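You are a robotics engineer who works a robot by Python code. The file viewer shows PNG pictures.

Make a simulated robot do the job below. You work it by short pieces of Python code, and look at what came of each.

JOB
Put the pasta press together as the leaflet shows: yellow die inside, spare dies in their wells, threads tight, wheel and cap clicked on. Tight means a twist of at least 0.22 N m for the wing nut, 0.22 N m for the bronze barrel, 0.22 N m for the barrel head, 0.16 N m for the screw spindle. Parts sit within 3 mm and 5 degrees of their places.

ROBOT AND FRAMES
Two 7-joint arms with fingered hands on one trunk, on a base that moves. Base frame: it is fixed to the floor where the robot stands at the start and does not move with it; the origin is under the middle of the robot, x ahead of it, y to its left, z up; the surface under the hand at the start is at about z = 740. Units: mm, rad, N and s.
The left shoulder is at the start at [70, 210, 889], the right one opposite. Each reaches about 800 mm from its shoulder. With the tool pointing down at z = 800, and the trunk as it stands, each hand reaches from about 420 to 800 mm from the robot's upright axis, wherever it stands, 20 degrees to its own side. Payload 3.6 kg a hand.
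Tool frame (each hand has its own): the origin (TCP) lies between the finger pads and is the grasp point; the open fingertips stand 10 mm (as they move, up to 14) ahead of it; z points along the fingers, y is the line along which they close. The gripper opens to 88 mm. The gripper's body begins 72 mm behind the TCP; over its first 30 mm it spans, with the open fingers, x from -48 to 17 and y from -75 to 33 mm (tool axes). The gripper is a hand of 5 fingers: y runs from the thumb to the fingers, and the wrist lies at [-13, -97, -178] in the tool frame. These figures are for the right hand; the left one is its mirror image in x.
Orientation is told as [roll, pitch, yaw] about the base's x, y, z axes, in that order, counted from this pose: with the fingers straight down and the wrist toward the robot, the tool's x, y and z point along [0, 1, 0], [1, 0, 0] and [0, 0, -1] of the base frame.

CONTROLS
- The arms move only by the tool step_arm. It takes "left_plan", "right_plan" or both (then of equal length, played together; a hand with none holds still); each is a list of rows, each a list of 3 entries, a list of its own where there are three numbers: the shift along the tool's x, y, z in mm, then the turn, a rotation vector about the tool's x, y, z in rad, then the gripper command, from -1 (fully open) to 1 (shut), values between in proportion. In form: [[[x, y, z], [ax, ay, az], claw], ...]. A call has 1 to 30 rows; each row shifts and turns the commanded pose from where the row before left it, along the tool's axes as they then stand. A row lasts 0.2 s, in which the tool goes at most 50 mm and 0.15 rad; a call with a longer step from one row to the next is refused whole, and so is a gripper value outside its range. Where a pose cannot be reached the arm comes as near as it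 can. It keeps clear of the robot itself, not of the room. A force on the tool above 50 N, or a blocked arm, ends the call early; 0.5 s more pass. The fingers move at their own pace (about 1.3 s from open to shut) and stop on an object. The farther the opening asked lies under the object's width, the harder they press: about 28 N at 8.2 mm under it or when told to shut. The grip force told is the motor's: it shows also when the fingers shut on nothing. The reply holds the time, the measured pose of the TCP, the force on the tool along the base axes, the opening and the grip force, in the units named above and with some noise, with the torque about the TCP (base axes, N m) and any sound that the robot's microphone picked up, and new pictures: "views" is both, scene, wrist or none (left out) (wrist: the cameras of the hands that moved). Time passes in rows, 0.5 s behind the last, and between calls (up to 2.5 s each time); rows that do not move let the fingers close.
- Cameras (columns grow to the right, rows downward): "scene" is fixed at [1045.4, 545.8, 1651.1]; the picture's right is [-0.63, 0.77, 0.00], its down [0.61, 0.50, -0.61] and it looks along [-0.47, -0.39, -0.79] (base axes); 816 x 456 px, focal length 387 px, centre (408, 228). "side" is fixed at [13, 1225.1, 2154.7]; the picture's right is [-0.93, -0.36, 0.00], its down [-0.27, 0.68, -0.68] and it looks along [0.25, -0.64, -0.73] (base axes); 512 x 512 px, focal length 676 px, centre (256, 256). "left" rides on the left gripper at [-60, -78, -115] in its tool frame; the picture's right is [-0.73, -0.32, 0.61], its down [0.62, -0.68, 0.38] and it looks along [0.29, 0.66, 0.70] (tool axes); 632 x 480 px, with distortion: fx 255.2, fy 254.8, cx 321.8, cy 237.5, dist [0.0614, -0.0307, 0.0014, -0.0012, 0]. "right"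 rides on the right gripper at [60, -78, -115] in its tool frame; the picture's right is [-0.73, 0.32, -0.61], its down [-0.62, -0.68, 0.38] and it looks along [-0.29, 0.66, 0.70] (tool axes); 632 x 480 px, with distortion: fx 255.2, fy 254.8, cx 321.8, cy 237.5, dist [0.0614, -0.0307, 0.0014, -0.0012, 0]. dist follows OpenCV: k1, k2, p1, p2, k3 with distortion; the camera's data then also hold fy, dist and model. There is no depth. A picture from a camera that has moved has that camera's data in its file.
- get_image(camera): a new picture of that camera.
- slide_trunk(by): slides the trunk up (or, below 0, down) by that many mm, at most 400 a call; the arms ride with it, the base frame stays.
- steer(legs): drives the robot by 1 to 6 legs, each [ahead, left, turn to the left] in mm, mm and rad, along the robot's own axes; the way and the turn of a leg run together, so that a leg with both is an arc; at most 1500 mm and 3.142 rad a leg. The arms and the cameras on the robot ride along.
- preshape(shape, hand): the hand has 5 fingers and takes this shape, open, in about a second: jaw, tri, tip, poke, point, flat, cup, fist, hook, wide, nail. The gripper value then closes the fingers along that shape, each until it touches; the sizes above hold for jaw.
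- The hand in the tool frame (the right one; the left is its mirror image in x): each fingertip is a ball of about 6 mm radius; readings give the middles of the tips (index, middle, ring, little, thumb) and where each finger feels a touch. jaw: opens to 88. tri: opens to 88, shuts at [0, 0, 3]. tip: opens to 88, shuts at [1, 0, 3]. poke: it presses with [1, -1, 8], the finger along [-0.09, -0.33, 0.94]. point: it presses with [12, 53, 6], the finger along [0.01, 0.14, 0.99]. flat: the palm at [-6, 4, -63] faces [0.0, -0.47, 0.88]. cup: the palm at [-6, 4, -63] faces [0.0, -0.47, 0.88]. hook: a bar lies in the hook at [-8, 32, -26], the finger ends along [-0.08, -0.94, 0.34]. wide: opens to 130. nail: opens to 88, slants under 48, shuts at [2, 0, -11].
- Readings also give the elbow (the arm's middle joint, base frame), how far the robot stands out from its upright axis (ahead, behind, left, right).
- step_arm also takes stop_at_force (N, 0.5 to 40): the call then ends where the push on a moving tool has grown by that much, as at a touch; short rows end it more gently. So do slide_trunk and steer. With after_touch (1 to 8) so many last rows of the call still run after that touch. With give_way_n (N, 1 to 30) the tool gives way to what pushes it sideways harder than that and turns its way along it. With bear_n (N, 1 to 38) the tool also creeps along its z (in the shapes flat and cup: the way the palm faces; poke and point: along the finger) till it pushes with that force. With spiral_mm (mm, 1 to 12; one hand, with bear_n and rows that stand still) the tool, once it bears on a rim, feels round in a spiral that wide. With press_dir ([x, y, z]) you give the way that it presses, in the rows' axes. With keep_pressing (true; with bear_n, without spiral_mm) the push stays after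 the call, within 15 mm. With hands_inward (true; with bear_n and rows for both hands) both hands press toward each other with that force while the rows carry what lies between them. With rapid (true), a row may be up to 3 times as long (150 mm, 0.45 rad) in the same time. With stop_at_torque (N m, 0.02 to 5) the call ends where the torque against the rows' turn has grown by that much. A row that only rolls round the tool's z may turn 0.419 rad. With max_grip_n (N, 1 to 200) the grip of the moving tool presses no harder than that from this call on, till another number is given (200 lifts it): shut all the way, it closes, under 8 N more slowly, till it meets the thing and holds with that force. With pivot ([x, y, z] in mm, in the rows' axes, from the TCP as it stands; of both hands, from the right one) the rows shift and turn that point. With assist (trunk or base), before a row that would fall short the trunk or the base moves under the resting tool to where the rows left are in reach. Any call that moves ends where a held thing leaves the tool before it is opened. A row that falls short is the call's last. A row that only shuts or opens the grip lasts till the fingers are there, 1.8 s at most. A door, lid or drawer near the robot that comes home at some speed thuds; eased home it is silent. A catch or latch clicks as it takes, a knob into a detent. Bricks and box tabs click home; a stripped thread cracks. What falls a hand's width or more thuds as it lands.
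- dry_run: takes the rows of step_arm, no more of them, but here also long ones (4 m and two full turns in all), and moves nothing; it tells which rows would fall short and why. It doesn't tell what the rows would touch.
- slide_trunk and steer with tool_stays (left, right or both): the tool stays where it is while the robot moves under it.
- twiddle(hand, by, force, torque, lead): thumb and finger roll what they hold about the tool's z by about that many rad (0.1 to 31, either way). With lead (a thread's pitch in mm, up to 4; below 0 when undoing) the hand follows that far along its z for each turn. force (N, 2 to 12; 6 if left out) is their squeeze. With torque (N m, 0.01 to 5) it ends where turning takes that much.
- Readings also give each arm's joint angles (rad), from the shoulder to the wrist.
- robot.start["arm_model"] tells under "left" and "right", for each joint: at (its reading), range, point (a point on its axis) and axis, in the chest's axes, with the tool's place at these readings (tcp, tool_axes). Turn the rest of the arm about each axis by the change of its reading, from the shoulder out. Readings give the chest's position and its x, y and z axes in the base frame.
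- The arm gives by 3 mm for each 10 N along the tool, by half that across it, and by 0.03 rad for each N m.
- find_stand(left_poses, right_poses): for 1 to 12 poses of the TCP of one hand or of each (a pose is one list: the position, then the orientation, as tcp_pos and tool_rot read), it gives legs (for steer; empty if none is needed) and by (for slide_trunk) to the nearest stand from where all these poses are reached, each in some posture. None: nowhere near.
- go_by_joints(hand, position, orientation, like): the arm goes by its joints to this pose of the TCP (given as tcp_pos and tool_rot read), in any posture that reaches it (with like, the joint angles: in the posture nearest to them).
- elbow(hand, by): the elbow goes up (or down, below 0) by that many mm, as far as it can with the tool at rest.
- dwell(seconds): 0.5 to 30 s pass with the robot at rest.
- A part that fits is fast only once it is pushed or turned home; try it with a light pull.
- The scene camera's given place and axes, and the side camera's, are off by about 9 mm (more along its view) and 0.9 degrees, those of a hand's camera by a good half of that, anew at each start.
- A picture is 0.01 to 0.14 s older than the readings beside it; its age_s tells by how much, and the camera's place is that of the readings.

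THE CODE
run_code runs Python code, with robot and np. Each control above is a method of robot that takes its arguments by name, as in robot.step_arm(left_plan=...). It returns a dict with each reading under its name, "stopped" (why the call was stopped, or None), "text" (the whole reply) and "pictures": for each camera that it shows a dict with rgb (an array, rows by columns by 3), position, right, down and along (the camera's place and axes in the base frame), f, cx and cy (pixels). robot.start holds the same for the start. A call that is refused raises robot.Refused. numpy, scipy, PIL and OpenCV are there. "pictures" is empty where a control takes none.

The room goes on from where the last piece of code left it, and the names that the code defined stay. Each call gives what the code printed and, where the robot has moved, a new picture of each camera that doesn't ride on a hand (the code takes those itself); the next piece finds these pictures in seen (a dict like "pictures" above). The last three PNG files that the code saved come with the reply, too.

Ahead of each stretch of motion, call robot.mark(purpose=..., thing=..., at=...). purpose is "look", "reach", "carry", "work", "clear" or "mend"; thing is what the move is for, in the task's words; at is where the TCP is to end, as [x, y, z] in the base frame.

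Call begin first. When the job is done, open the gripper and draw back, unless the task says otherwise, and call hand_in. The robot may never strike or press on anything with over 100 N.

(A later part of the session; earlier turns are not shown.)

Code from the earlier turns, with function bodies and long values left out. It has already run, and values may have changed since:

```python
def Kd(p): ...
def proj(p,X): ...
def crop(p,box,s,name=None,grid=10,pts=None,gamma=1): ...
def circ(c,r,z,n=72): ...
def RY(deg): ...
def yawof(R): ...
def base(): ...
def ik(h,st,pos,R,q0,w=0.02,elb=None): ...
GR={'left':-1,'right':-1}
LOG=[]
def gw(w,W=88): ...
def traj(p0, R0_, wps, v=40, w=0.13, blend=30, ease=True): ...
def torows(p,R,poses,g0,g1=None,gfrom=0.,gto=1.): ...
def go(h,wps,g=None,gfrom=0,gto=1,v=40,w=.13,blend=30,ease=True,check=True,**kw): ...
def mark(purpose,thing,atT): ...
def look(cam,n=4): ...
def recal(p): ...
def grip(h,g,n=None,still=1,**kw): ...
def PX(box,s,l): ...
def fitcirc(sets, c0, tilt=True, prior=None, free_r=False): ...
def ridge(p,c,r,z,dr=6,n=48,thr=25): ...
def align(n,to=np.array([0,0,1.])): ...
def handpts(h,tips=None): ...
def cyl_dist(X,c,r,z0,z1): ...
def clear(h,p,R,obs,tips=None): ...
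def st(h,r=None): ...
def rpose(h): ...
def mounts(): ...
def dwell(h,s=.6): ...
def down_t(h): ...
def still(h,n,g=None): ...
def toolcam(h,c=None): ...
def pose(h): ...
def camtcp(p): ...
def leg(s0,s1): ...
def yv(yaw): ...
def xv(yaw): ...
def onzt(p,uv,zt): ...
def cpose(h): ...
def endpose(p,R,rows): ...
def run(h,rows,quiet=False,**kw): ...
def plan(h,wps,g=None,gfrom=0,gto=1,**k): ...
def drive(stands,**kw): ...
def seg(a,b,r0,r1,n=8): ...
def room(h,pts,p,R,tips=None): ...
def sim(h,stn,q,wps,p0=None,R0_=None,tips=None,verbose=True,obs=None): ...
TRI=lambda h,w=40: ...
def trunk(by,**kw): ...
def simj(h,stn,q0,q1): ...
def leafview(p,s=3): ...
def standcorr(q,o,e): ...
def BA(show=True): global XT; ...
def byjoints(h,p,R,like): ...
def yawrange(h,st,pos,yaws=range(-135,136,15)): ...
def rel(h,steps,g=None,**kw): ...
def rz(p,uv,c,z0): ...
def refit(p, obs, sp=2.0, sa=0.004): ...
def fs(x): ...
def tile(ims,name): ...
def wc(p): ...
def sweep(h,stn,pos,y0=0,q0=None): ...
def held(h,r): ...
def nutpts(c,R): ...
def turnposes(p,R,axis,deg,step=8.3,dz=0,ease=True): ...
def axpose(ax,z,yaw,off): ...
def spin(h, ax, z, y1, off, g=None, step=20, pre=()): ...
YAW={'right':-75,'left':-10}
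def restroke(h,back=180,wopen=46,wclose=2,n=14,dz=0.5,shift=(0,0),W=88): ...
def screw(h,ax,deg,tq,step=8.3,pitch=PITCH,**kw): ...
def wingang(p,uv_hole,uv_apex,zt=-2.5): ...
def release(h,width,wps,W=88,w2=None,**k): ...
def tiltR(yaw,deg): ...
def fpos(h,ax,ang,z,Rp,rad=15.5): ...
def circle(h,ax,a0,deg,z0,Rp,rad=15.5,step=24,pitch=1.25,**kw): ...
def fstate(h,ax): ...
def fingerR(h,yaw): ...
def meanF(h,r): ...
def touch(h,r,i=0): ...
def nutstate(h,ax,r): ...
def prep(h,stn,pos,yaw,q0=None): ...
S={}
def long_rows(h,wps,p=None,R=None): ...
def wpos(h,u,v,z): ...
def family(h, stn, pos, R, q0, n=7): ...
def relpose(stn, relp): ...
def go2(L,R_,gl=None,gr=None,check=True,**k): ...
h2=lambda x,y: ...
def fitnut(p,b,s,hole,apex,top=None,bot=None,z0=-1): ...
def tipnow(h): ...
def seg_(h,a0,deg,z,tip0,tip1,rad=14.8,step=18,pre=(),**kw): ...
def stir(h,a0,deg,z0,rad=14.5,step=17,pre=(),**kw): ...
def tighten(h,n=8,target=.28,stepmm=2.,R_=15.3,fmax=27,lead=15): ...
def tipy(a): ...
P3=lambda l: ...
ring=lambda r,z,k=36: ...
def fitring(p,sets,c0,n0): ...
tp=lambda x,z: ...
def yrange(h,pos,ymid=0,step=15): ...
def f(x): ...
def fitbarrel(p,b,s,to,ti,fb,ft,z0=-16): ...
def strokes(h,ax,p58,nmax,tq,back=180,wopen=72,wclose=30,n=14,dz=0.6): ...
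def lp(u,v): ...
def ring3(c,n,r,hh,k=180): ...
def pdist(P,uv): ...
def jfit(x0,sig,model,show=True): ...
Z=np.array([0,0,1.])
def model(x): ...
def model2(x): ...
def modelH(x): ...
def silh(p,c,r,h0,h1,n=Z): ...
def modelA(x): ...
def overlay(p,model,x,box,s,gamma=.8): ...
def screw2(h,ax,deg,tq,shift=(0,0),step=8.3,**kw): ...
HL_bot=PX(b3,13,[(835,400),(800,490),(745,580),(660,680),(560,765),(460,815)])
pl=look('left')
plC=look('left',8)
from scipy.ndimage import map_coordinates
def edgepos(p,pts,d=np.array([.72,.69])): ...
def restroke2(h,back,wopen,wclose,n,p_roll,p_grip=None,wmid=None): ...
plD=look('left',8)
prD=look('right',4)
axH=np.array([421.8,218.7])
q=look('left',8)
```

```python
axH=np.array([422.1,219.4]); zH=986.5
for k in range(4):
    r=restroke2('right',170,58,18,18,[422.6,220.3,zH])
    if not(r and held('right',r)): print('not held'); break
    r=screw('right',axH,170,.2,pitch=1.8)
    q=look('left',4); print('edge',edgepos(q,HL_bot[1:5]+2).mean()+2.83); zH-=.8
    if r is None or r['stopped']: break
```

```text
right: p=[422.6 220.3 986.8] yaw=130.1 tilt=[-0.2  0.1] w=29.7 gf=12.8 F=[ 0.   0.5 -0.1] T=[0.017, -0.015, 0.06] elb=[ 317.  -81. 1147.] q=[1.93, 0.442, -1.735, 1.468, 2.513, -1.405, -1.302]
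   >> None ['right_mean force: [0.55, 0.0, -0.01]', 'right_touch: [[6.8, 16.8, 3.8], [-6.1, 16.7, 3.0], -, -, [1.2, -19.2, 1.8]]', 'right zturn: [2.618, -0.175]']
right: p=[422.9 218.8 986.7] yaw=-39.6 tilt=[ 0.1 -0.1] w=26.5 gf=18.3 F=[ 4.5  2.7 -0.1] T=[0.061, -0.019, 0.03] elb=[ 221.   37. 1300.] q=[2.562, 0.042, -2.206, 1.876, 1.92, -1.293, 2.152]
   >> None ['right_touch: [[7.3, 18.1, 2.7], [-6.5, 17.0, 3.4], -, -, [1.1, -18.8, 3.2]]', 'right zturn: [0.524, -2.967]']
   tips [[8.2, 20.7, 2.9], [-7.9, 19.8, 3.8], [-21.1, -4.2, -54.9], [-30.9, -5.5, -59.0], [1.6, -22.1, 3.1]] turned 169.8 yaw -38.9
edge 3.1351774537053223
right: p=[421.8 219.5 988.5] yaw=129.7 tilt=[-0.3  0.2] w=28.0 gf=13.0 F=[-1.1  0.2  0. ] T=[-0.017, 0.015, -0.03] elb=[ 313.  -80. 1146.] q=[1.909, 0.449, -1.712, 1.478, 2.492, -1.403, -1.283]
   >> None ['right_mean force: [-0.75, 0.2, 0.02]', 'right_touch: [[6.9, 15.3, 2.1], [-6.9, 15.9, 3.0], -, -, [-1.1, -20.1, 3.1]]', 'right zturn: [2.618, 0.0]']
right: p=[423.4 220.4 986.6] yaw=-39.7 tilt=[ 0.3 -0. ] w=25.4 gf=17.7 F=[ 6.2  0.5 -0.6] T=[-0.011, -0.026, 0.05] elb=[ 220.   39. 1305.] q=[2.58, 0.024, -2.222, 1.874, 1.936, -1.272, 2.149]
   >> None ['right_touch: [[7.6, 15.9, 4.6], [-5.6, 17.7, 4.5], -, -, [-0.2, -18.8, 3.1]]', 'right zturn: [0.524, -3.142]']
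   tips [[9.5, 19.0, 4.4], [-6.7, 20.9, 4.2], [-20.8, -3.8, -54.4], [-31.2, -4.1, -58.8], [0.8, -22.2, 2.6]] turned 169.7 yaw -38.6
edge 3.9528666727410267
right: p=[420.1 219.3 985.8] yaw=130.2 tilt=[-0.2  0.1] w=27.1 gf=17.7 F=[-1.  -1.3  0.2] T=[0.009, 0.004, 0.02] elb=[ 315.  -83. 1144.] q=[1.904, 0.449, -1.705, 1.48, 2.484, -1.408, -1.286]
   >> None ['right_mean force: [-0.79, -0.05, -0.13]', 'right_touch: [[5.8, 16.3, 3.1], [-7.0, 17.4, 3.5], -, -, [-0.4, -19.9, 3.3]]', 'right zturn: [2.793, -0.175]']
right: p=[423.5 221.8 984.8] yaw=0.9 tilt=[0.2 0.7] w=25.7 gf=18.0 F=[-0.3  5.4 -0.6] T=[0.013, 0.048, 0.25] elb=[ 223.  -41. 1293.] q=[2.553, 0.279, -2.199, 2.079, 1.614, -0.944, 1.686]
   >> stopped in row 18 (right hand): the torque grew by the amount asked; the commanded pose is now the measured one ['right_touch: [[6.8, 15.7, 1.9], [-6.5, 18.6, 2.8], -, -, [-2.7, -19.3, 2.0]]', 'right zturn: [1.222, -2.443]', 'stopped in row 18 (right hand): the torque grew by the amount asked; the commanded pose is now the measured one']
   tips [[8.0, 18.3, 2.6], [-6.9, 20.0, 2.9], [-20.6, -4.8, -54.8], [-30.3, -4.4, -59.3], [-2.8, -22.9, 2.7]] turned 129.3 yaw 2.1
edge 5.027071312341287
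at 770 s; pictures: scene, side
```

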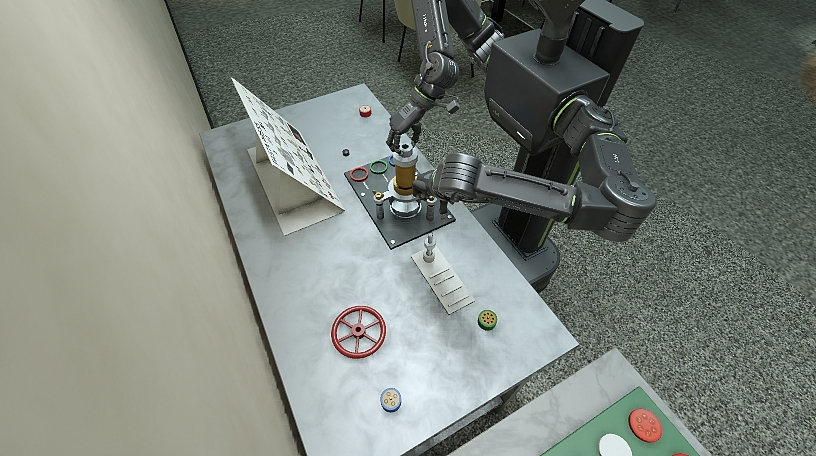

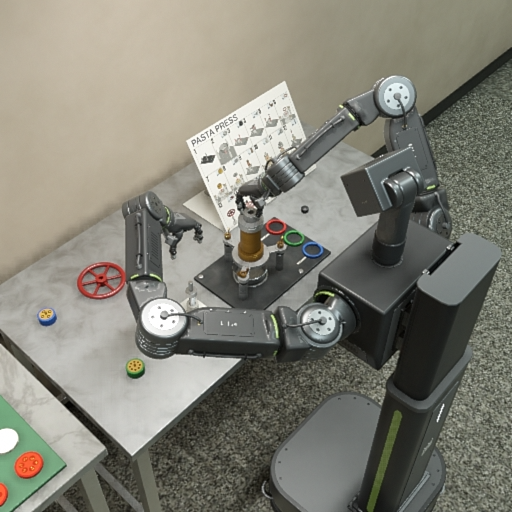

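```python
p,R=cpose('right')
r=screw2('right',p[:2],16,.10,shift=(0,1.0),step=1.5)
```

```text
right: p=[423.1 221.  984.5] yaw=-0.7 tilt=[0.2 0.6] w=25.4 gf=17.6 F=[ 2.7 -0.4  0.2] T=[-0.006, -0.013, 0.33] elb=[ 224.  -34. 1296.] q=[2.552, 0.271, -2.194, 2.073, 1.621, -0.967, 1.71]
   >> stopped in row 5 (right hand): the torque grew by the amount asked; the commanded pose is now the measured one ['right_touch: [[7.2, 15.4, 4.3], [-5.4, 17.5, 3.1], -, -, [-0.5, -19.1, 2.3]]', 'right zturn: [1.222, -2.443]', 'stopped in row 5 (right hand): the torque grew by the amount asked; the commanded pose is now the measured one']
   turned 1.6 yaw 0.5
at 771 s; pictures: scene, side
```

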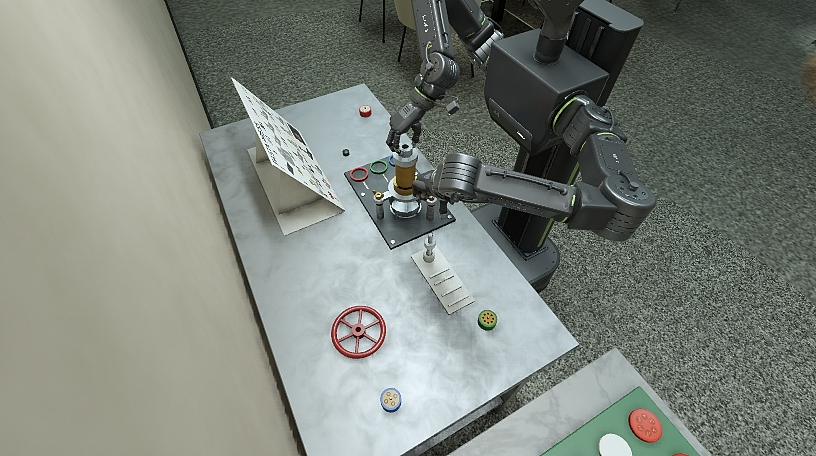

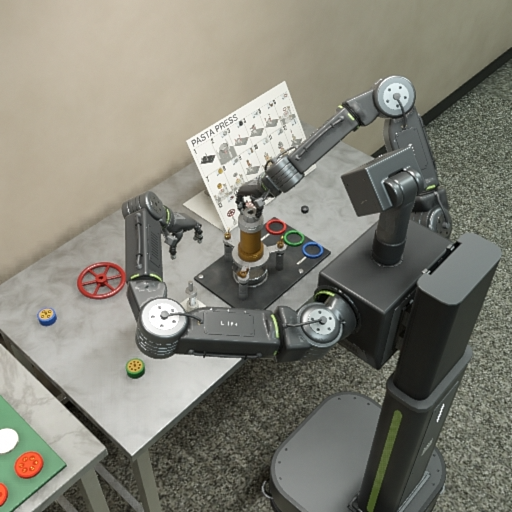

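```python
pl=look('left',8); ps=look('scene',8); pd=look('side',8)
tile([crop(pl,(390,290,465,355),10,grid=10,gamma=1.2),crop(ps,(415,225,445,270),14,grid=5)],'a.png')
res=[]
for i,p in enumerate(LOG):
    X=np.array([[455.6,413.2,855],[455.6,413.2,745]]); d=((X-p['position'])@p['along']).min()
    if d<=0: continue
    uv=proj(p,X); H,W=p['rgb'].shape[:2]
    if (uv<5).any() or (uv[:,0]>W-5).any() or (uv[:,1]>H-5).any(): continue
    res.append((round(np.linalg.norm(uv[0]-uv[1])),i,p['t'],uv.mean(0).round()))
res.sort(key=lambda x:-x[0]); print(res[:14])
ims=[]
for a,i,t,c in res[:8]:
    c=c.astype(int); s=a//2+25; ims.append(crop(LOG[i],(c[0]-s,c[1]-s,c[0]+s,c[1]+s),4,grid=20).resize((420,420)))
tile(ims[:4],'b.png'); tile(ims[4:],'c.png')
```

```text
[(174, 117, 467.0, array([472., 104.])), (171, 118, 470.1, array([479.,  89.])), (149, 113, 447.2, array([ 17., 119.])), (149, 114, 456.0, array([ 17., 131.])), (141, 140, 545.2, array([409., 179.])), (140, 120, 473.8, array([524., 111.])), (133, 14, 22.1, array([124., 235.])), (132, 6, 14.3, array([128., 242.])), (132, 11, 20.1, array([125., 233.])), (130, 5, 13.2, array([131., 244.])), (130, 9, 15.3, array([129., 242.])), (129, 10, 17.5, array([130., 240.])), (116, 115, 459.2, array([ 14., 188.])), (112, 0, 3.8, array([369., 137.]))]
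at 771 s; pictures: a.png, b.png, c.png
```

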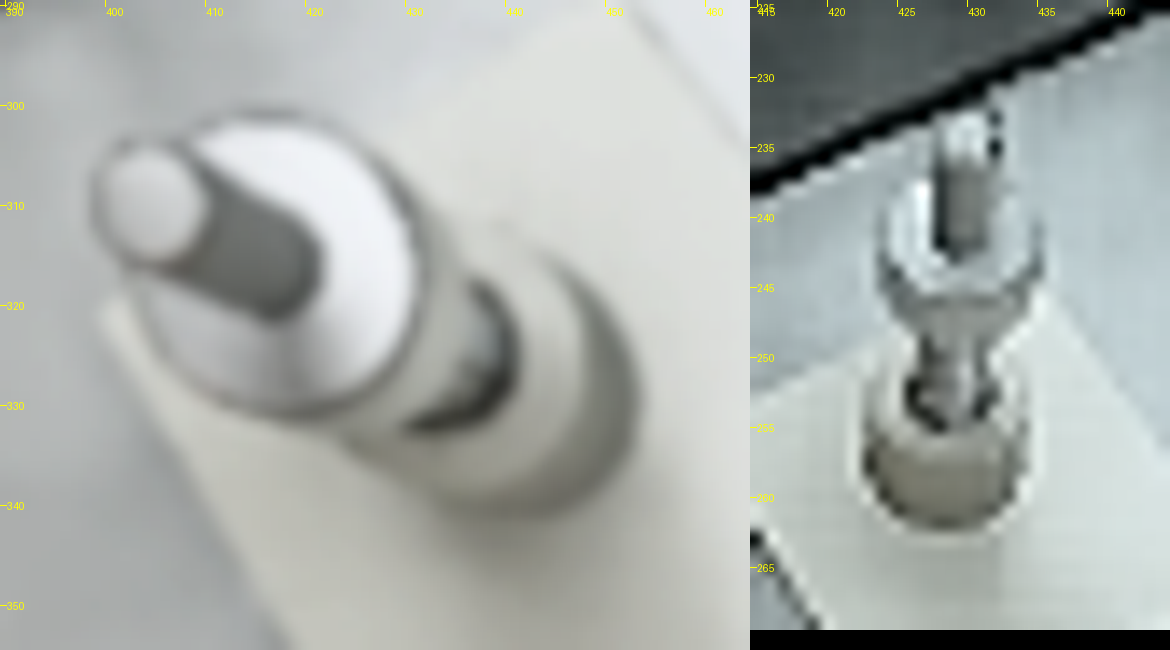

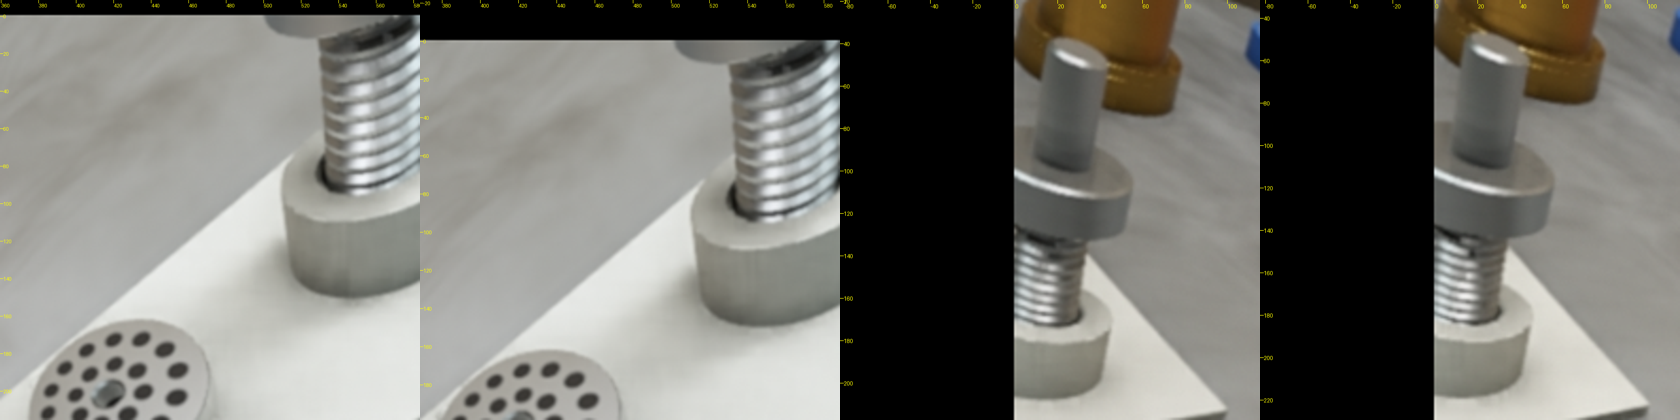

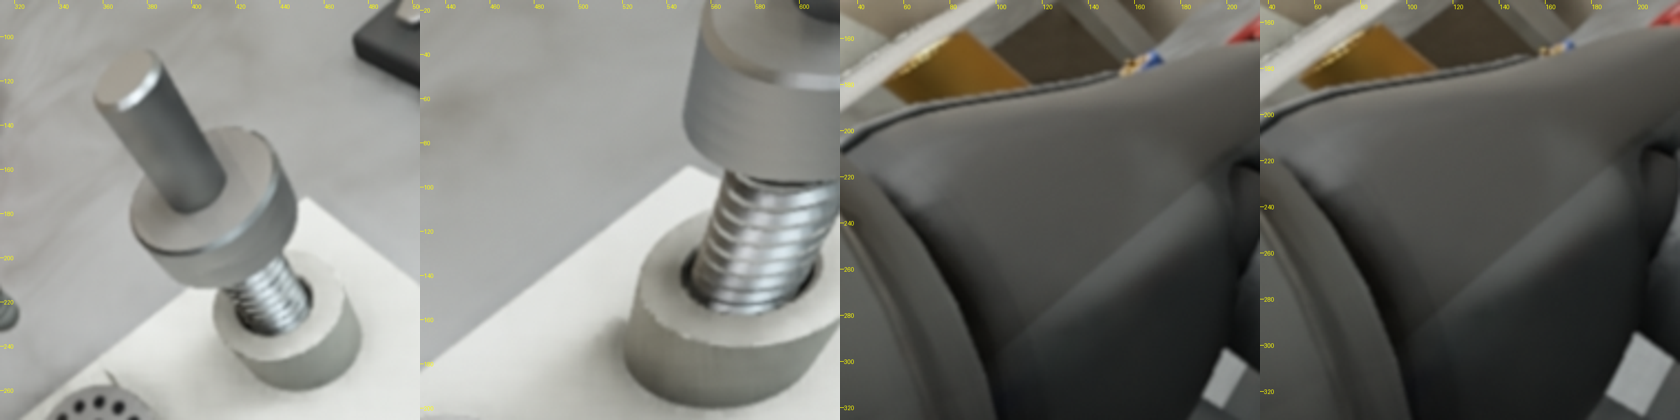

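```python
crop(LOG[140],(345,95,485,270),6,'a.png',gamma=1.1)
```

```text
at 771 s; pictures: a.png
```

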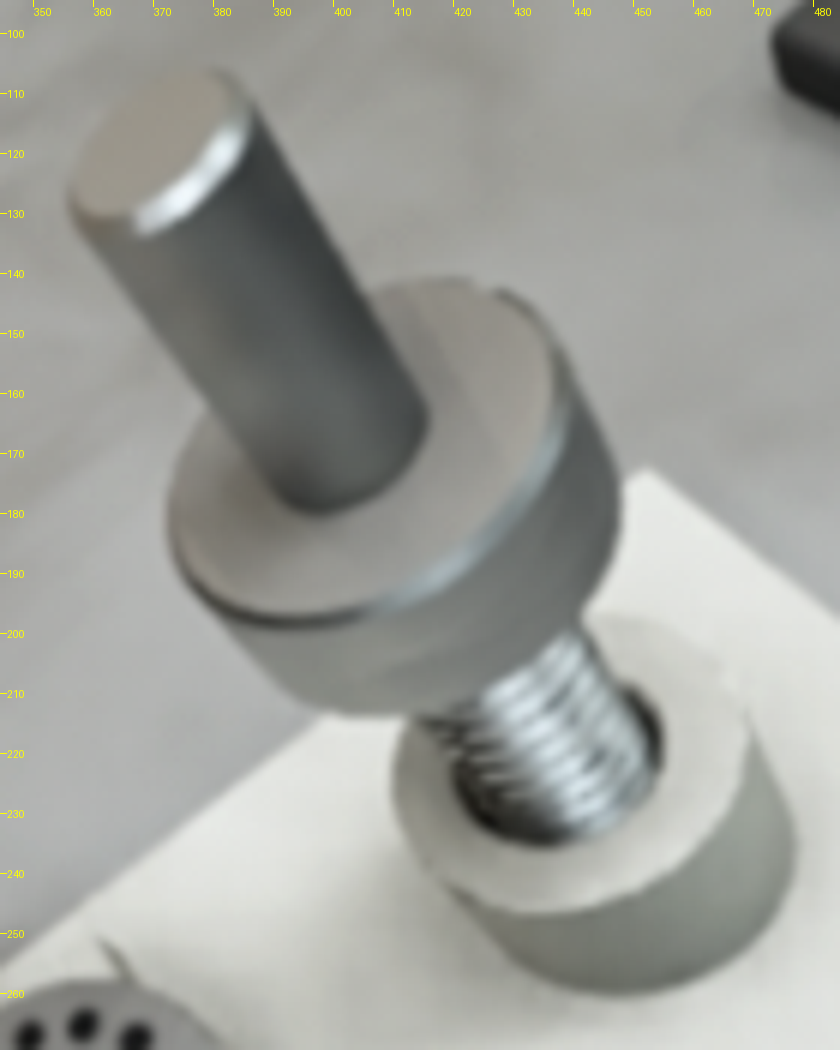

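```python
q=LOG[140]; b=(345,95,485,270)
s_top=PX(b,6,[(200,66),(140,85),(90,140),(68,195),(95,228),(150,228),(210,190),(248,125),(238,82)])
s_pb=PX(b,6,[(428,420),(410,465),(360,505),(315,517),(280,500)])
s_ct=PX(b,6,[(420,277),(500,288),(550,340),(565,410),(530,490),(450,570),(360,617),(270,627),(195,590),(166,520),(190,435)])
s_cb=PX(b,6,[(622,520),(600,590),(540,655),(450,703),(370,718),(310,707)])
s_th=PX(b,6,[(590,635),(620,685),(645,725),(425,735),(445,762)])
s_ht=PX(b,6,[(390,780),(410,850),(470,900),(550,914),(650,885),(720,820),(750,740)])
s_hb=PX(b,6,[(795,850),(770,920),(700,975),(620,996),(540,978)])
s_hi=PX(b,6,[(452,770),(475,820),(540,846),(610,830),(655,780),(660,720)])
bb=(390,290,465,355)
l_top=PX(bb,10,[(145,140),(105,160),(90,205),(110,250),(155,270),(195,245),(210,200),(190,155)])
l_ct=PX(bb,10,[(260,108),(340,130),(400,200),(420,290),(385,375),(300,418),(210,395),(150,330)])
l_hb=PX(bb,10,[(620,320),(640,400),(610,480),(520,520)])
def modelS(x):
    c=np.array([x['a'],x['l'],x['z']]); n=np.array([np.radians(x['ta']),np.radians(x['tl']),1]); o=np.array([x['oa'],x['ol'],x['oz']]); hc=np.array([x['ha'],x['hl'],743])
    return [(q,s_top,ring3(c+o,n,x['rp'],0)),(q,s_pb,ring3(c+o,n,x['rp'],-x['h1'])),(q,s_ct,ring3(c+o,n,x['rc'],-x['h1'])),(q,s_cb,ring3(c+o,n,x['rc'],-x['h2'])),(q,s_th,silh(q,c+o,x['rt'],-115,-40,n)),
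      (q,s_ht,ring3(hc+o,Z,x['rh'],x['hh'])),(q,s_hb,ring3(hc+o,Z,x['rh'],0)),(q,s_hi,ring3(hc+o,Z,x['ri'],x['hh'])),
      (pl,l_top,ring3(c,n,x['rp'],0)),(pl,l_ct,ring3(c,n,x['rc'],-x['h1'])),(pl,l_hb,ring3(hc,Z,x['rh'],0))]
xS=jfit(dict(a=455.6,l=413.2,z=855.5,ta=0,tl=0,oa=0,ol=0,oz=0,ha=455.6,hl=413.2,rp=6,h1=32,rc=16,h2=46,rt=8,rh=17,hh=20,ri=9),dict(oa=2,ol=2,oz=2,ta=2,tl=2),modelS)
print('left yaw range at press z1070',yrange('left',(425,220,1068),0), 'z1020', yrange('left',(425,220,1020),0))
```

```text
a=455.53±0.25  l=408.34±0.26  z=853.01±0.78  ta=0.22±0.43  tl=-0.14±0.12  oa=0.55±0.42  ol=4.46±0.24  oz=1.79±0.80  ha=455.89±0.31  hl=408.32±0.22  rp=5.90±0.06  h1=31.07±0.30  rc=14.97±0.09  h2=45.95±0.52  rt=8.13±0.11  rh=16.48±0.13  hh=24.28±0.41  ri=9.64±0.12 | rms px 0.35
left yaw range at press z1070 [-15, 15] z1020 [-15, 15]
at 771 s; pictures: scene, side
```

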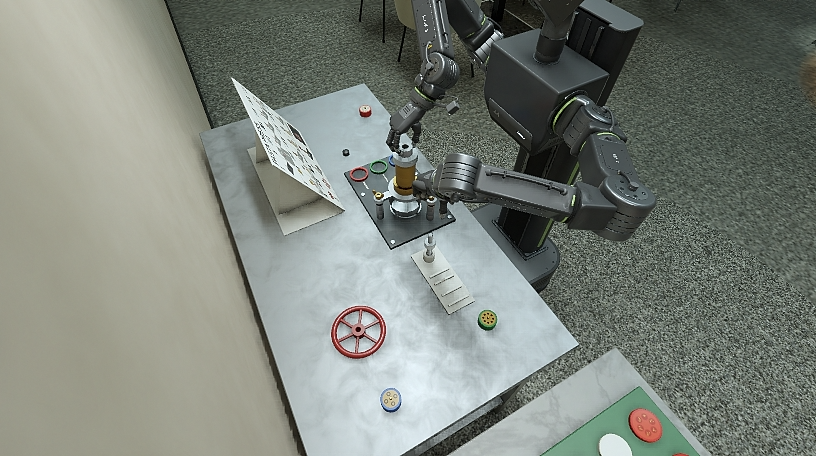

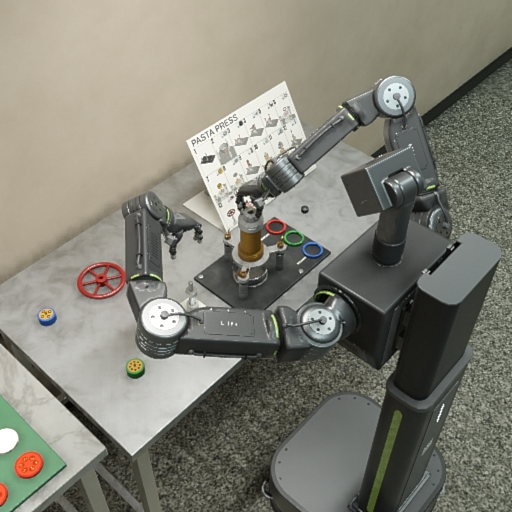

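```python
print(base(), S['chest position'] if 'chest position' in S else list(S))
b0=base(); 
for cz in (1049,1110,1170):
  for z in (1075,1030):
    stn=(b0[0],b0[1],b0[2],cz); q=np.array(S['left_joint angles']); out=[]
    q,e,pts,m=ik('left',stn,np.array([425,220,z]),RY(-90),q,w=.05)
    q0=q.copy(); ok=[]
    for sg in (1,-1):
        q=q0.copy(); last=None
        for y in range(-90,-90+sg*200,sg*10):
            q,e,pts,m=ik('left',stn,np.array([425,220,z]),RY(y),q,w=.05)
            if e>1.5: break
            last=y
        ok.append(last)
    print(cz,z,ok)
```

```text
[ -31.67  234.49    0.17 1052.7 ] [58.2, 227.7, 1052.7]
1049 1075 [60, -120]
1049 1030 [60, -130]
1110 1075 [70, -130]
1110 1030 [70, -140]
1170 1075 [80, -140]
1170 1030 [80, -150]
at 771 s; pictures: none, as the robot has not moved
```

```python
p,R=cpose('right')
mark('clear','barrel head',[465,0,1060])
r=run('right',still('right',1,gw(56)),quiet=True)
mark('reach','screw spindle',[455,411,872])
r=go2([((455,412,930),-45),((454,411.5,872),-30)],[((p[0],p[1],1035),0),((465,0,1060),85)],gl=gw(50),gr=gw(45),blend=25,v=35)
pl=look('left',6); YAW['left']=-30
crop(pl,(290,240,450,400),6,'a.png',pts=np.r_[proj(pl,circ((455.6,410.5),5.9,854,16)),proj(pl,circ((455.6,410.5),15,823,30))])
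```

```text
left: p=[454.2 409.8 871.9] yaw=-30.4 tilt=[ 0. -0.] w=50.2 gf=0.0 F=[ 1.1 -0.   0.7] T=[-0.004, 0.009, -0.01] elb=[ 201.  696. 1105.] q=[1.948, 1.056, -2.021, 2.138, 1.265, -0.827, 0.681]
   >> None ['left zturn: [1.92, -2.269]', 'right zturn: [2.443, 0.0]']
right: p=[ 463.6   -0.  1059.8] yaw=84.3 tilt=[ 0.1 -0. ] w=45.5 gf=0.1 F=[-0.8  1.1  0.4] T=[0.009, 0.004, -0.01] elb=[ 204. -212. 1166.] q=[2.229, 0.967, -1.925, 1.497, 2.44, -1.408, -0.944]
   >> None ['left zturn: [1.92, -2.269]', 'right zturn: [2.443, 0.0]']
at 778 s; pictures: scene, side, a.png
```

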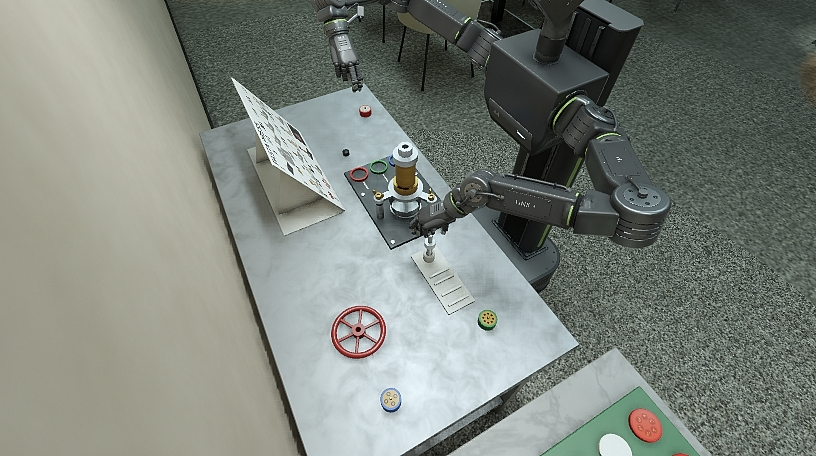

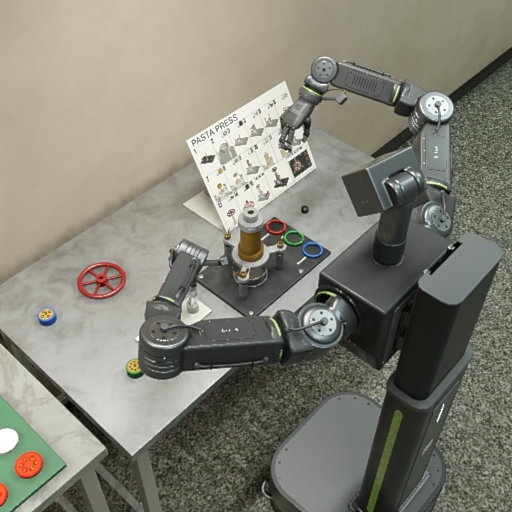

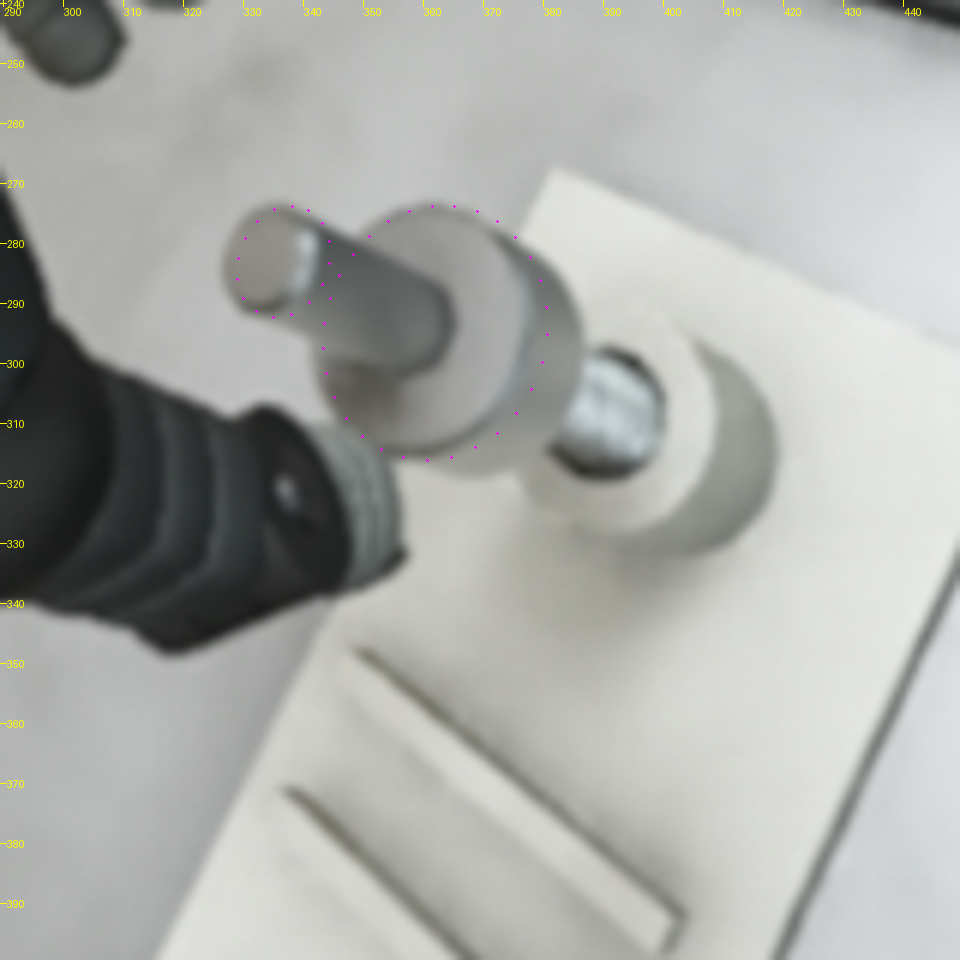

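```python
b=(290,240,450,400)
m_top=PX(b,6,[(275,203),(238,222),(222,268),(238,305),(270,316),(305,295),(318,255),(305,215)])
m_pb=PX(b,6,[(445,290),(456,325),(440,360),(405,377)])
m_ct=PX(b,6,[(370,224),(430,203),(490,225),(528,290),(528,360),(490,425),(425,457),(312,350)])
m_cb=PX(b,6,[(560,275),(583,335),(575,395),(520,462),(470,477)])
m_hb=PX(b,6,[(750,375),(778,445),(755,520),(680,557)])
m_hi=PX(b,6,[(610,346),(655,372),(667,415),(645,465),(600,480),(560,460)])
def modelS2(x):
    c=np.array([x['a'],x['l'],x['z']]); n=np.array([np.radians(x['ta']),np.radians(x['tl']),1]); hc=c-n*111
    return [(pl,m_top,ring3(c,n,5.9,0)),(pl,m_pb,ring3(c,n,5.9,-31.07)),(pl,m_ct,ring3(c,n,15,-31.07)),(pl,m_cb,ring3(c,n,15,-45.95)),(pl,m_hb,ring3(np.r_[hc[:2],743],Z,16.5,0)),(pl,m_hi,ring3(np.r_[hc[:2],743],Z,9.64,24.3))]
x=jfit(dict(a=455.6,l=411,z=854.5,ta=0,tl=0),dict(z=1.5,ta=.7,tl=.7),modelS2)
```

```text
a=456.94±0.58  l=411.07±0.11  z=854.46±0.74  ta=-0.93±0.31  tl=-0.07±0.10 | rms px 0.3
at 778 s; pictures: none, as the robot has not moved
```

```python
mark('reach','screw spindle',[455.6,412,819])
r=go('left',[((455.5,412.3,860),-30),((455.5,412.3,819),-30)],v=25,blend=10)
r=grip('left',gw(10),18,still=2)
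pl=look('left',6); pS1=pl
crop(pl,(270,220,430,380),6,'a.png')
```

```text
left: p=[455.1 410.4 818.5] yaw=-29.9 tilt=[-0.1 -0. ] w=50.2 gf=0.0 F=[-0.6 -0.4 -0.4] T=[0.0, 0.054, 0.02] elb=[ 210.  699. 1082.] q=[1.812, 1.042, -2.046, 2.119, 1.082, -0.754, 0.771]
   >> None ['left zturn: [2.094, -2.443]']
left: p=[455.2 410.2 818.4] yaw=-29.9 tilt=[-0.  -0.1] w=18.9 gf=18.3 F=[ 0.4 -0.2  0. ] T=[-0.022, 0.002, 0.03] elb=[ 210.  699. 1082.] q=[1.812, 1.042, -2.046, 2.119, 1.08, -0.754, 0.773]
   >> None ['left_mean force: [-0.22, 0.02, 0.32]', 'left_touch: [[-6.6, 12.1, 3.4], [6.0, 12.9, 2.9], -, -, [0.3, -15.6, 3.1]]', 'left zturn: [2.094, -2.443]']
   tips [[-7.0, 15.5, 4.4], [7.2, 16.1, 2.5], [21.3, -6.2, -51.6], [29.5, -6.4, -57.3], [0.2, -19.6, 3.1]]
at 781 s; pictures: scene, side, a.png
```

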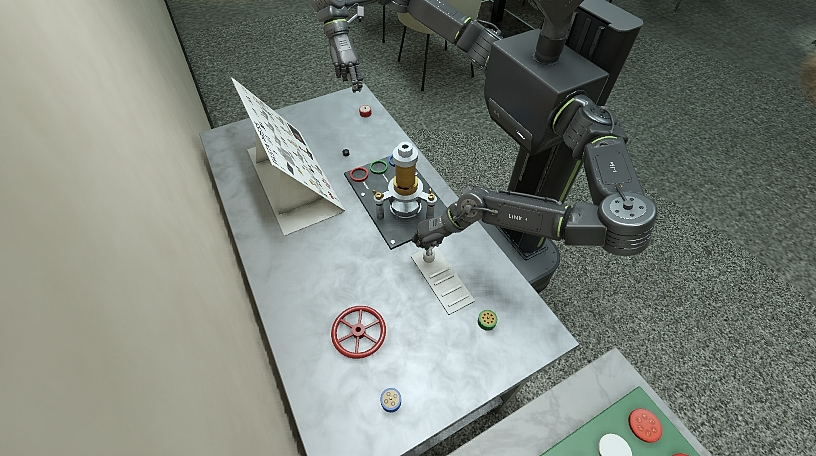

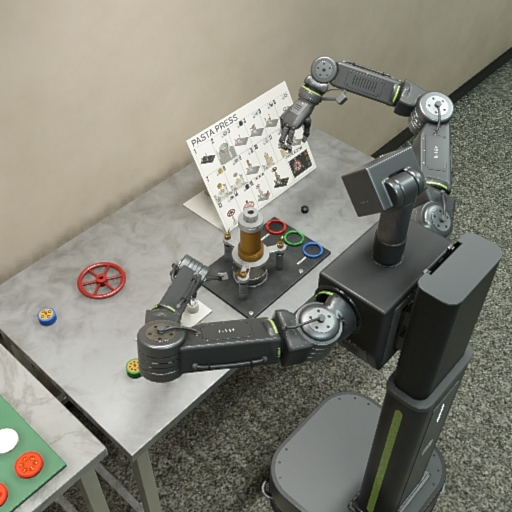

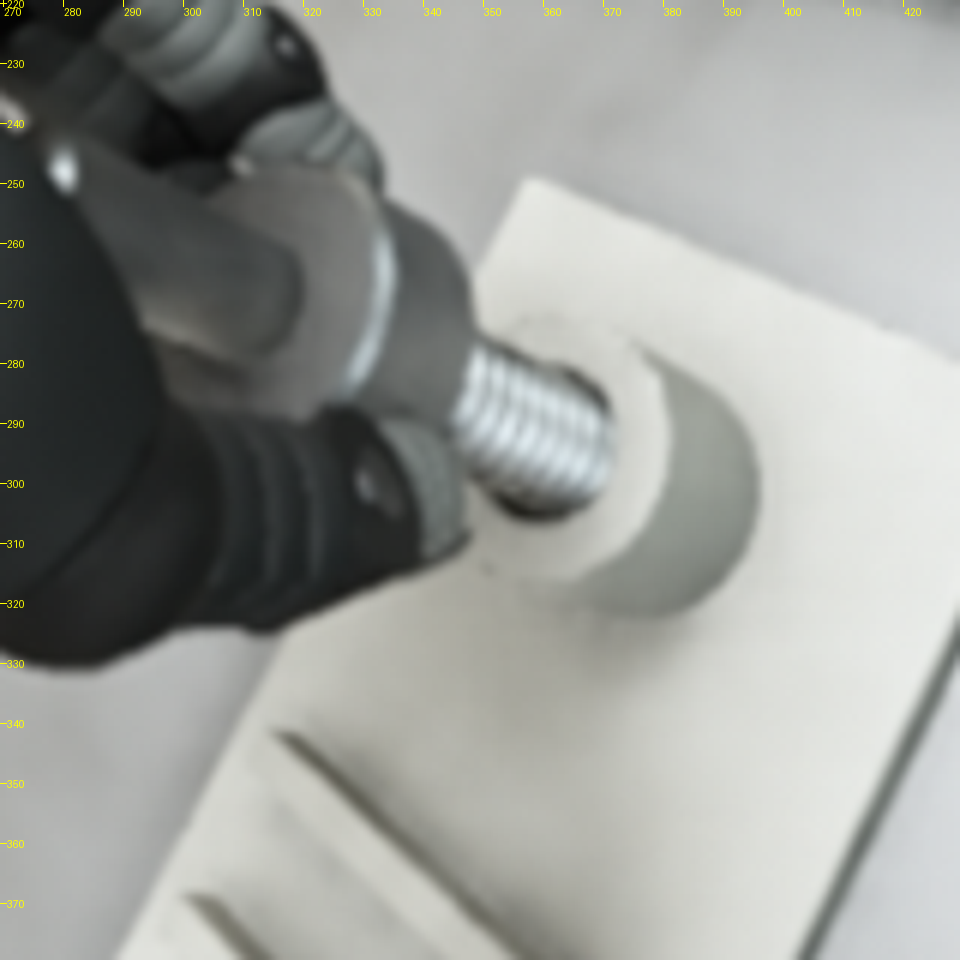

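```python
mark('carry','screw spindle',[422.5,220.6,1040])
p,R=cpose('left')
ps1=[(p+[0,0,d],R) for d in (5,14,26,40)]
ps2=traj(ps1[-1][0],R,[((p[0],p[1],900),-25),((445,345,1092),20),((422.5,220.6,1092),54),((422.5,220.6,1078),54)],v=36,blend=40)
rows=torows(p,R,ps1+ps2[1:],GR['left']); print(len(rows),robot.dry_run(left_plan=rows)['text'][:200])
```

```text
17 every row is in reach
left fingertips at the last pose, as now bent (base frame): [[491.0, 53.0, 1075.0], [483.0, 65.0, 1076.0], [457.0, 65.0, 1131.0], [452.0, 72.0, 1136.0], [458.0, 40.0, 1076.0]]
at 781 s; pictures: scene, side
```

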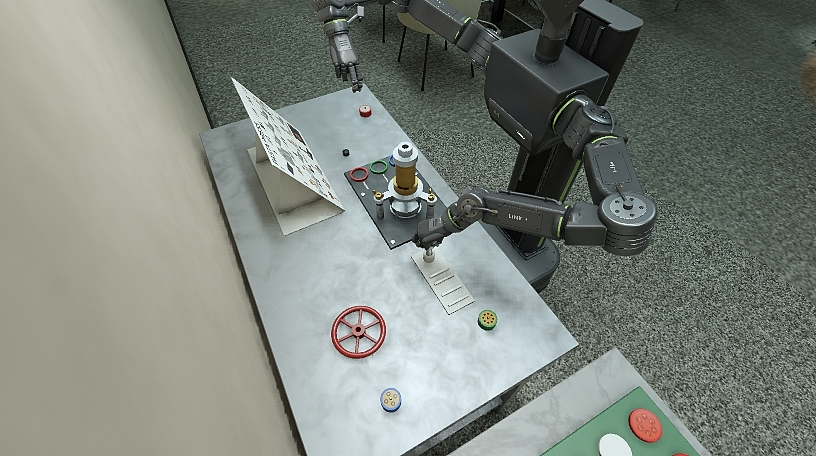

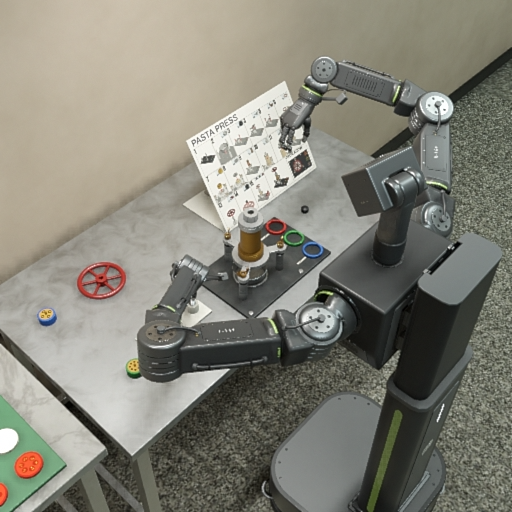

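```python
if max(np.linalg.norm(x[0]) for x in rows)>49 or max(np.linalg.norm(x[1]) for x in rows)>.149: rows=torows(p,R,ps1+ps2,GR['left'])
r=run('left',rows); YAW['left']=54
pl=look('left',8); pr=look('right',8)
crop(pl,(300,240,430,370),7,'a.png'); 
u=proj(pr,[424,220,1015])[0].astype(int); print(u); bR=(u[0]-55,u[1]-65,u[0]+65,u[1]+55); crop(pr,bR,8,'b.png')
```

```text
left: p=[ 422.2  220.9 1077.3] yaw=53.8 tilt=[0.3 0. ] w=18.6 gf=17.4 F=[-0.3  0.1 -2.3] T=[0.013, -0.006, 0.01] elb=[ 151.  357. 1325.] q=[2.813, -0.229, -2.377, 1.513, 2.419, -1.401, 1.913]
   >> None ['left_touch: [[-6.2, 12.9, 4.0], [5.5, 13.7, 2.6], -, -, [0.6, -15.2, 2.7]]', 'left zturn: [2.967, 0.0]']
[316 121]
at 785 s; pictures: scene, side, a.png, b.png
```

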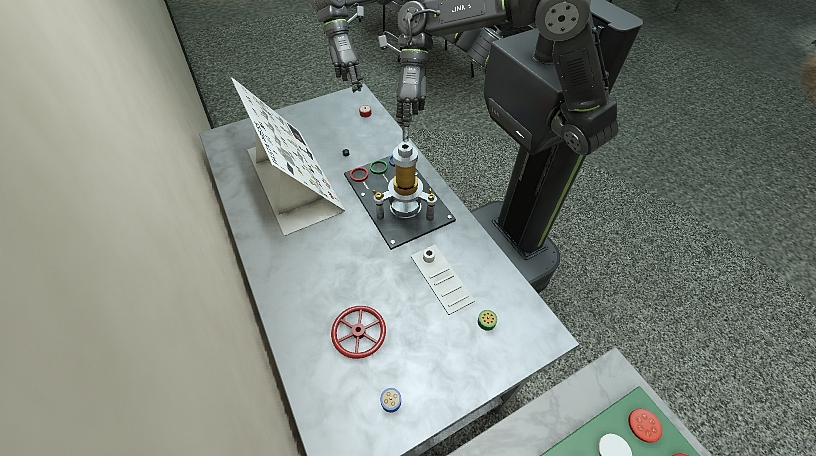

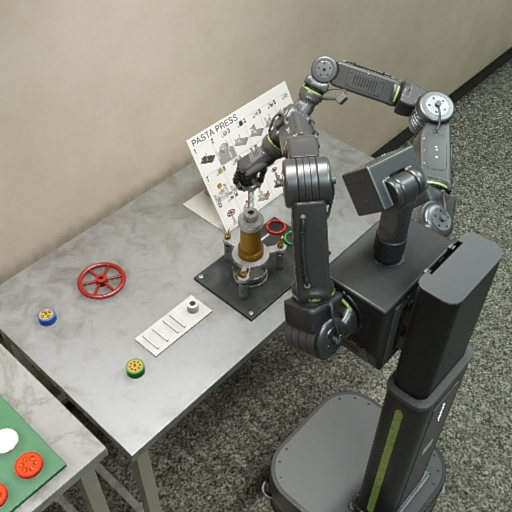

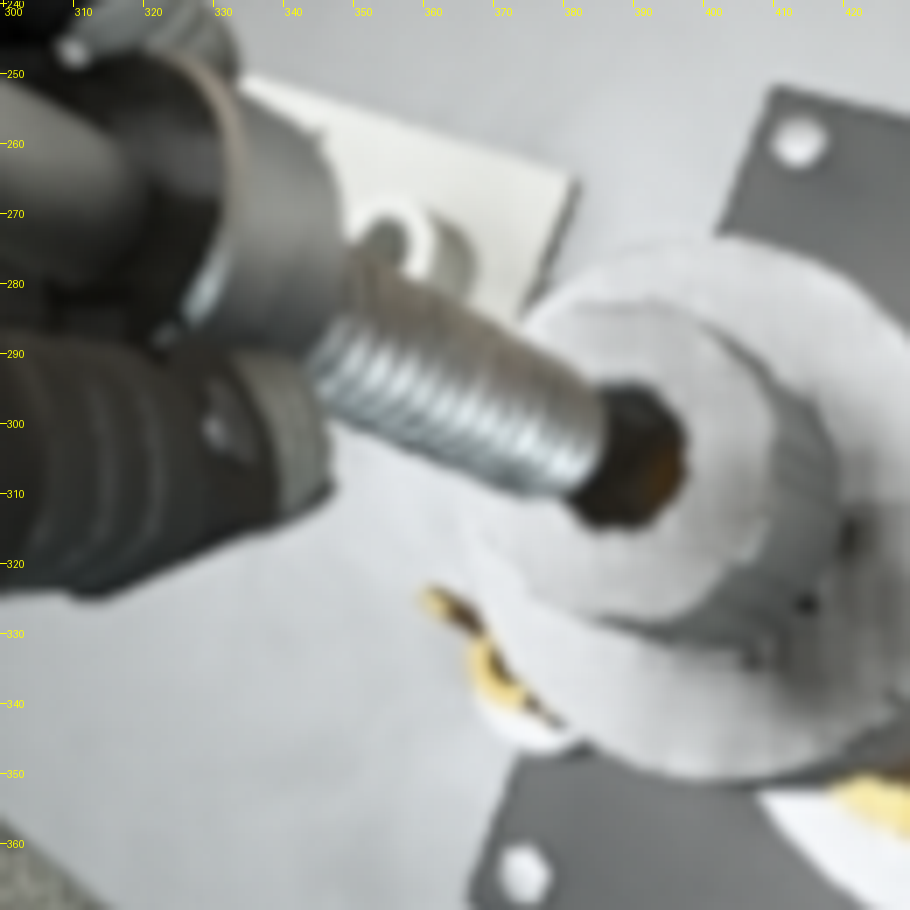

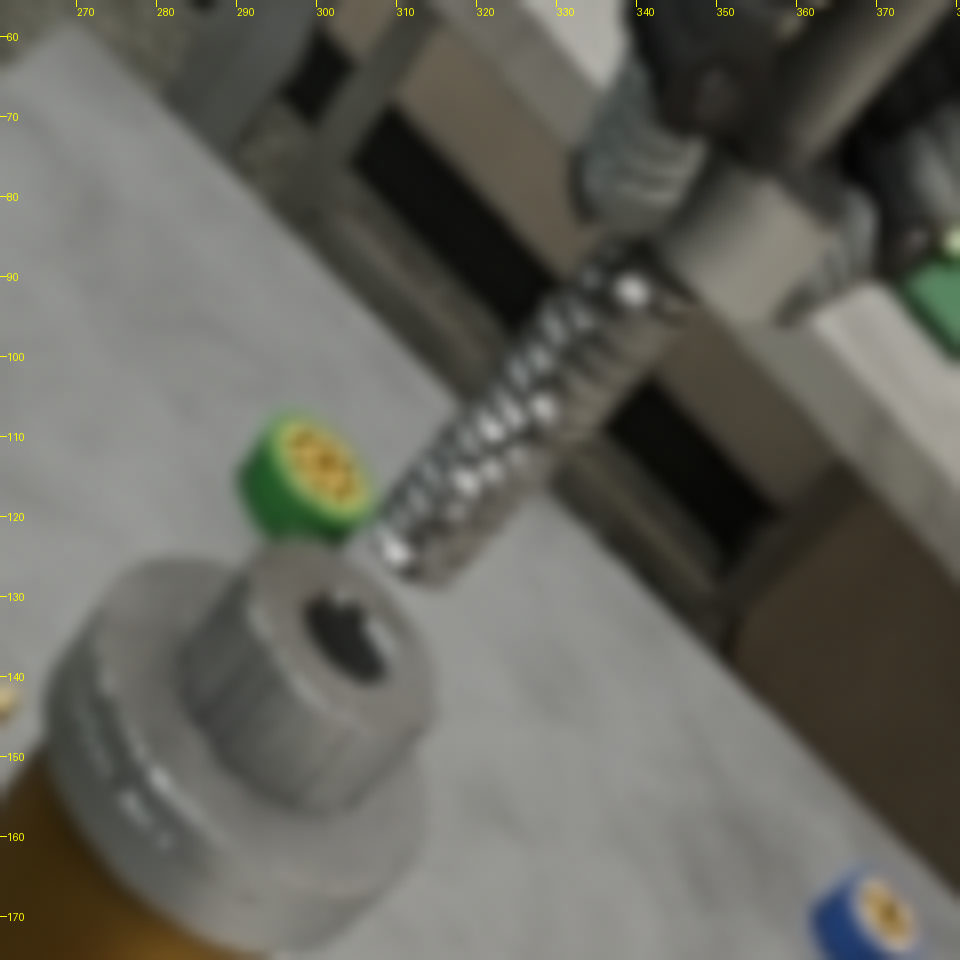

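```python
bL=(300,240,430,370)
L_tip=PX(bL,7,[(590,385),(606,420),(600,460),(575,488),(540,498)])
L_sil=PX(bL,7,[(430,281),(480,310),(540,346),(380,440),(430,462),(480,484)])
L_cb=PX(bL,7,[(322,150),(342,205),(346,265),(335,320)])
L_ct=PX(bL,7,[(170,55),(215,80),(242,140),(240,220),(215,300)])
L_hole=PX(bL,7,[(630,381),(670,405),(688,455),(672,505),(625,530),(585,520)])
L_boss=PX(bL,7,[(640,302),(710,332),(765,400),(775,470),(750,545),(690,605),(630,620)])
L_sk=PX(bL,7,[(540,310),(620,255),(720,237),(820,262),(890,325),(600,745),(690,778),(780,778)])
R_tip=PX(bR,8,[(372,545),(392,572),(420,587),(445,585)])
R_sil=PX(bR,8,[(400,482),(440,428),(470,387),(480,550),(520,503),(545,475)])
R_cb=PX(bR,8,[(665,258),(700,300),(745,326)])
R_hole=PX(bR,8,[(305,605),(320,640),(345,670),(372,685),(392,668),(388,635),(360,600),(325,588)])
R_boss=PX(bR,8,[(245,590),(270,650),(320,710),(400,742),(435,700),(415,635),(360,565),(290,538)])
R_sk=PX(bR,8,[(170,555),(120,580),(95,640),(115,720),(165,795),(250,870),(340,895),(410,860)])
def modelT(x):
    ch=np.array([x['ha'],x['hl'],x['hz']]); ct=ch+[x['da'],x['dl'],x['gap']]; n=np.array([np.radians(x['ta']),np.radians(x['tl']),1]); o=np.array([x['oa'],x['ol'],x['oz']])
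    return [(pl,L_tip,ring3(ct,n,x['rt']-.3,0)),(pl,L_sil,silh(pl,ct,x['rt'],0,70,n)),(pl,L_cb,ring3(ct,n,15,x['L'])),(pl,L_ct,ring3(ct,n,15,x['L']+14.9)),(pl,L_hole,ring3(ch,Z,x['rh'],0)),(pl,L_boss,ring3(ch,Z,18.7,0)),(pl,L_sk,ring3(ch,Z,33.1,-21.3)),
      (pr,R_tip,ring3(ct+o,n,x['rt']-.3,0)),(pr,R_sil,silh(pr,ct+o,x['rt'],0,70,n)),(pr,R_cb,ring3(ct+o,n,15,x['L'])),(pr,R_hole,ring3(ch+o,Z,x['rh'],0)),(pr,R_boss,ring3(ch+o,Z,18.7,0)),(pr,R_sk,ring3(ch+o,Z,33.1,-21.3))]
x=jfit(dict(ha=424,hl=220,hz=988,da=0,dl=0,gap=17,ta=0,tl=0,oa=0,ol=0,oz=0,rt=8.1,rh=8.8,L=62),dict(hz=2,ta=2,tl=2,oa=4,ol=4,oz=4,rt=.3,rh=.3),modelT)
tile([overlay(pl,modelT,x,bL,6,1),overlay(pr,modelT,x,bR,6)],'a.png')
```

```text
ha=423.40±0.09  hl=222.93±0.36  hz=984.79±0.79  da=-1.14±0.15  dl=0.10±0.46  gap=18.82±0.59  ta=0.05±0.19  tl=1.68±0.54  oa=-0.41±0.20  ol=-2.89±1.65  oz=4.29±1.27  rt=7.99±0.11  rh=8.70±0.12  L=61.91±0.75 | rms px 0.46
at 785 s; pictures: a.png
```

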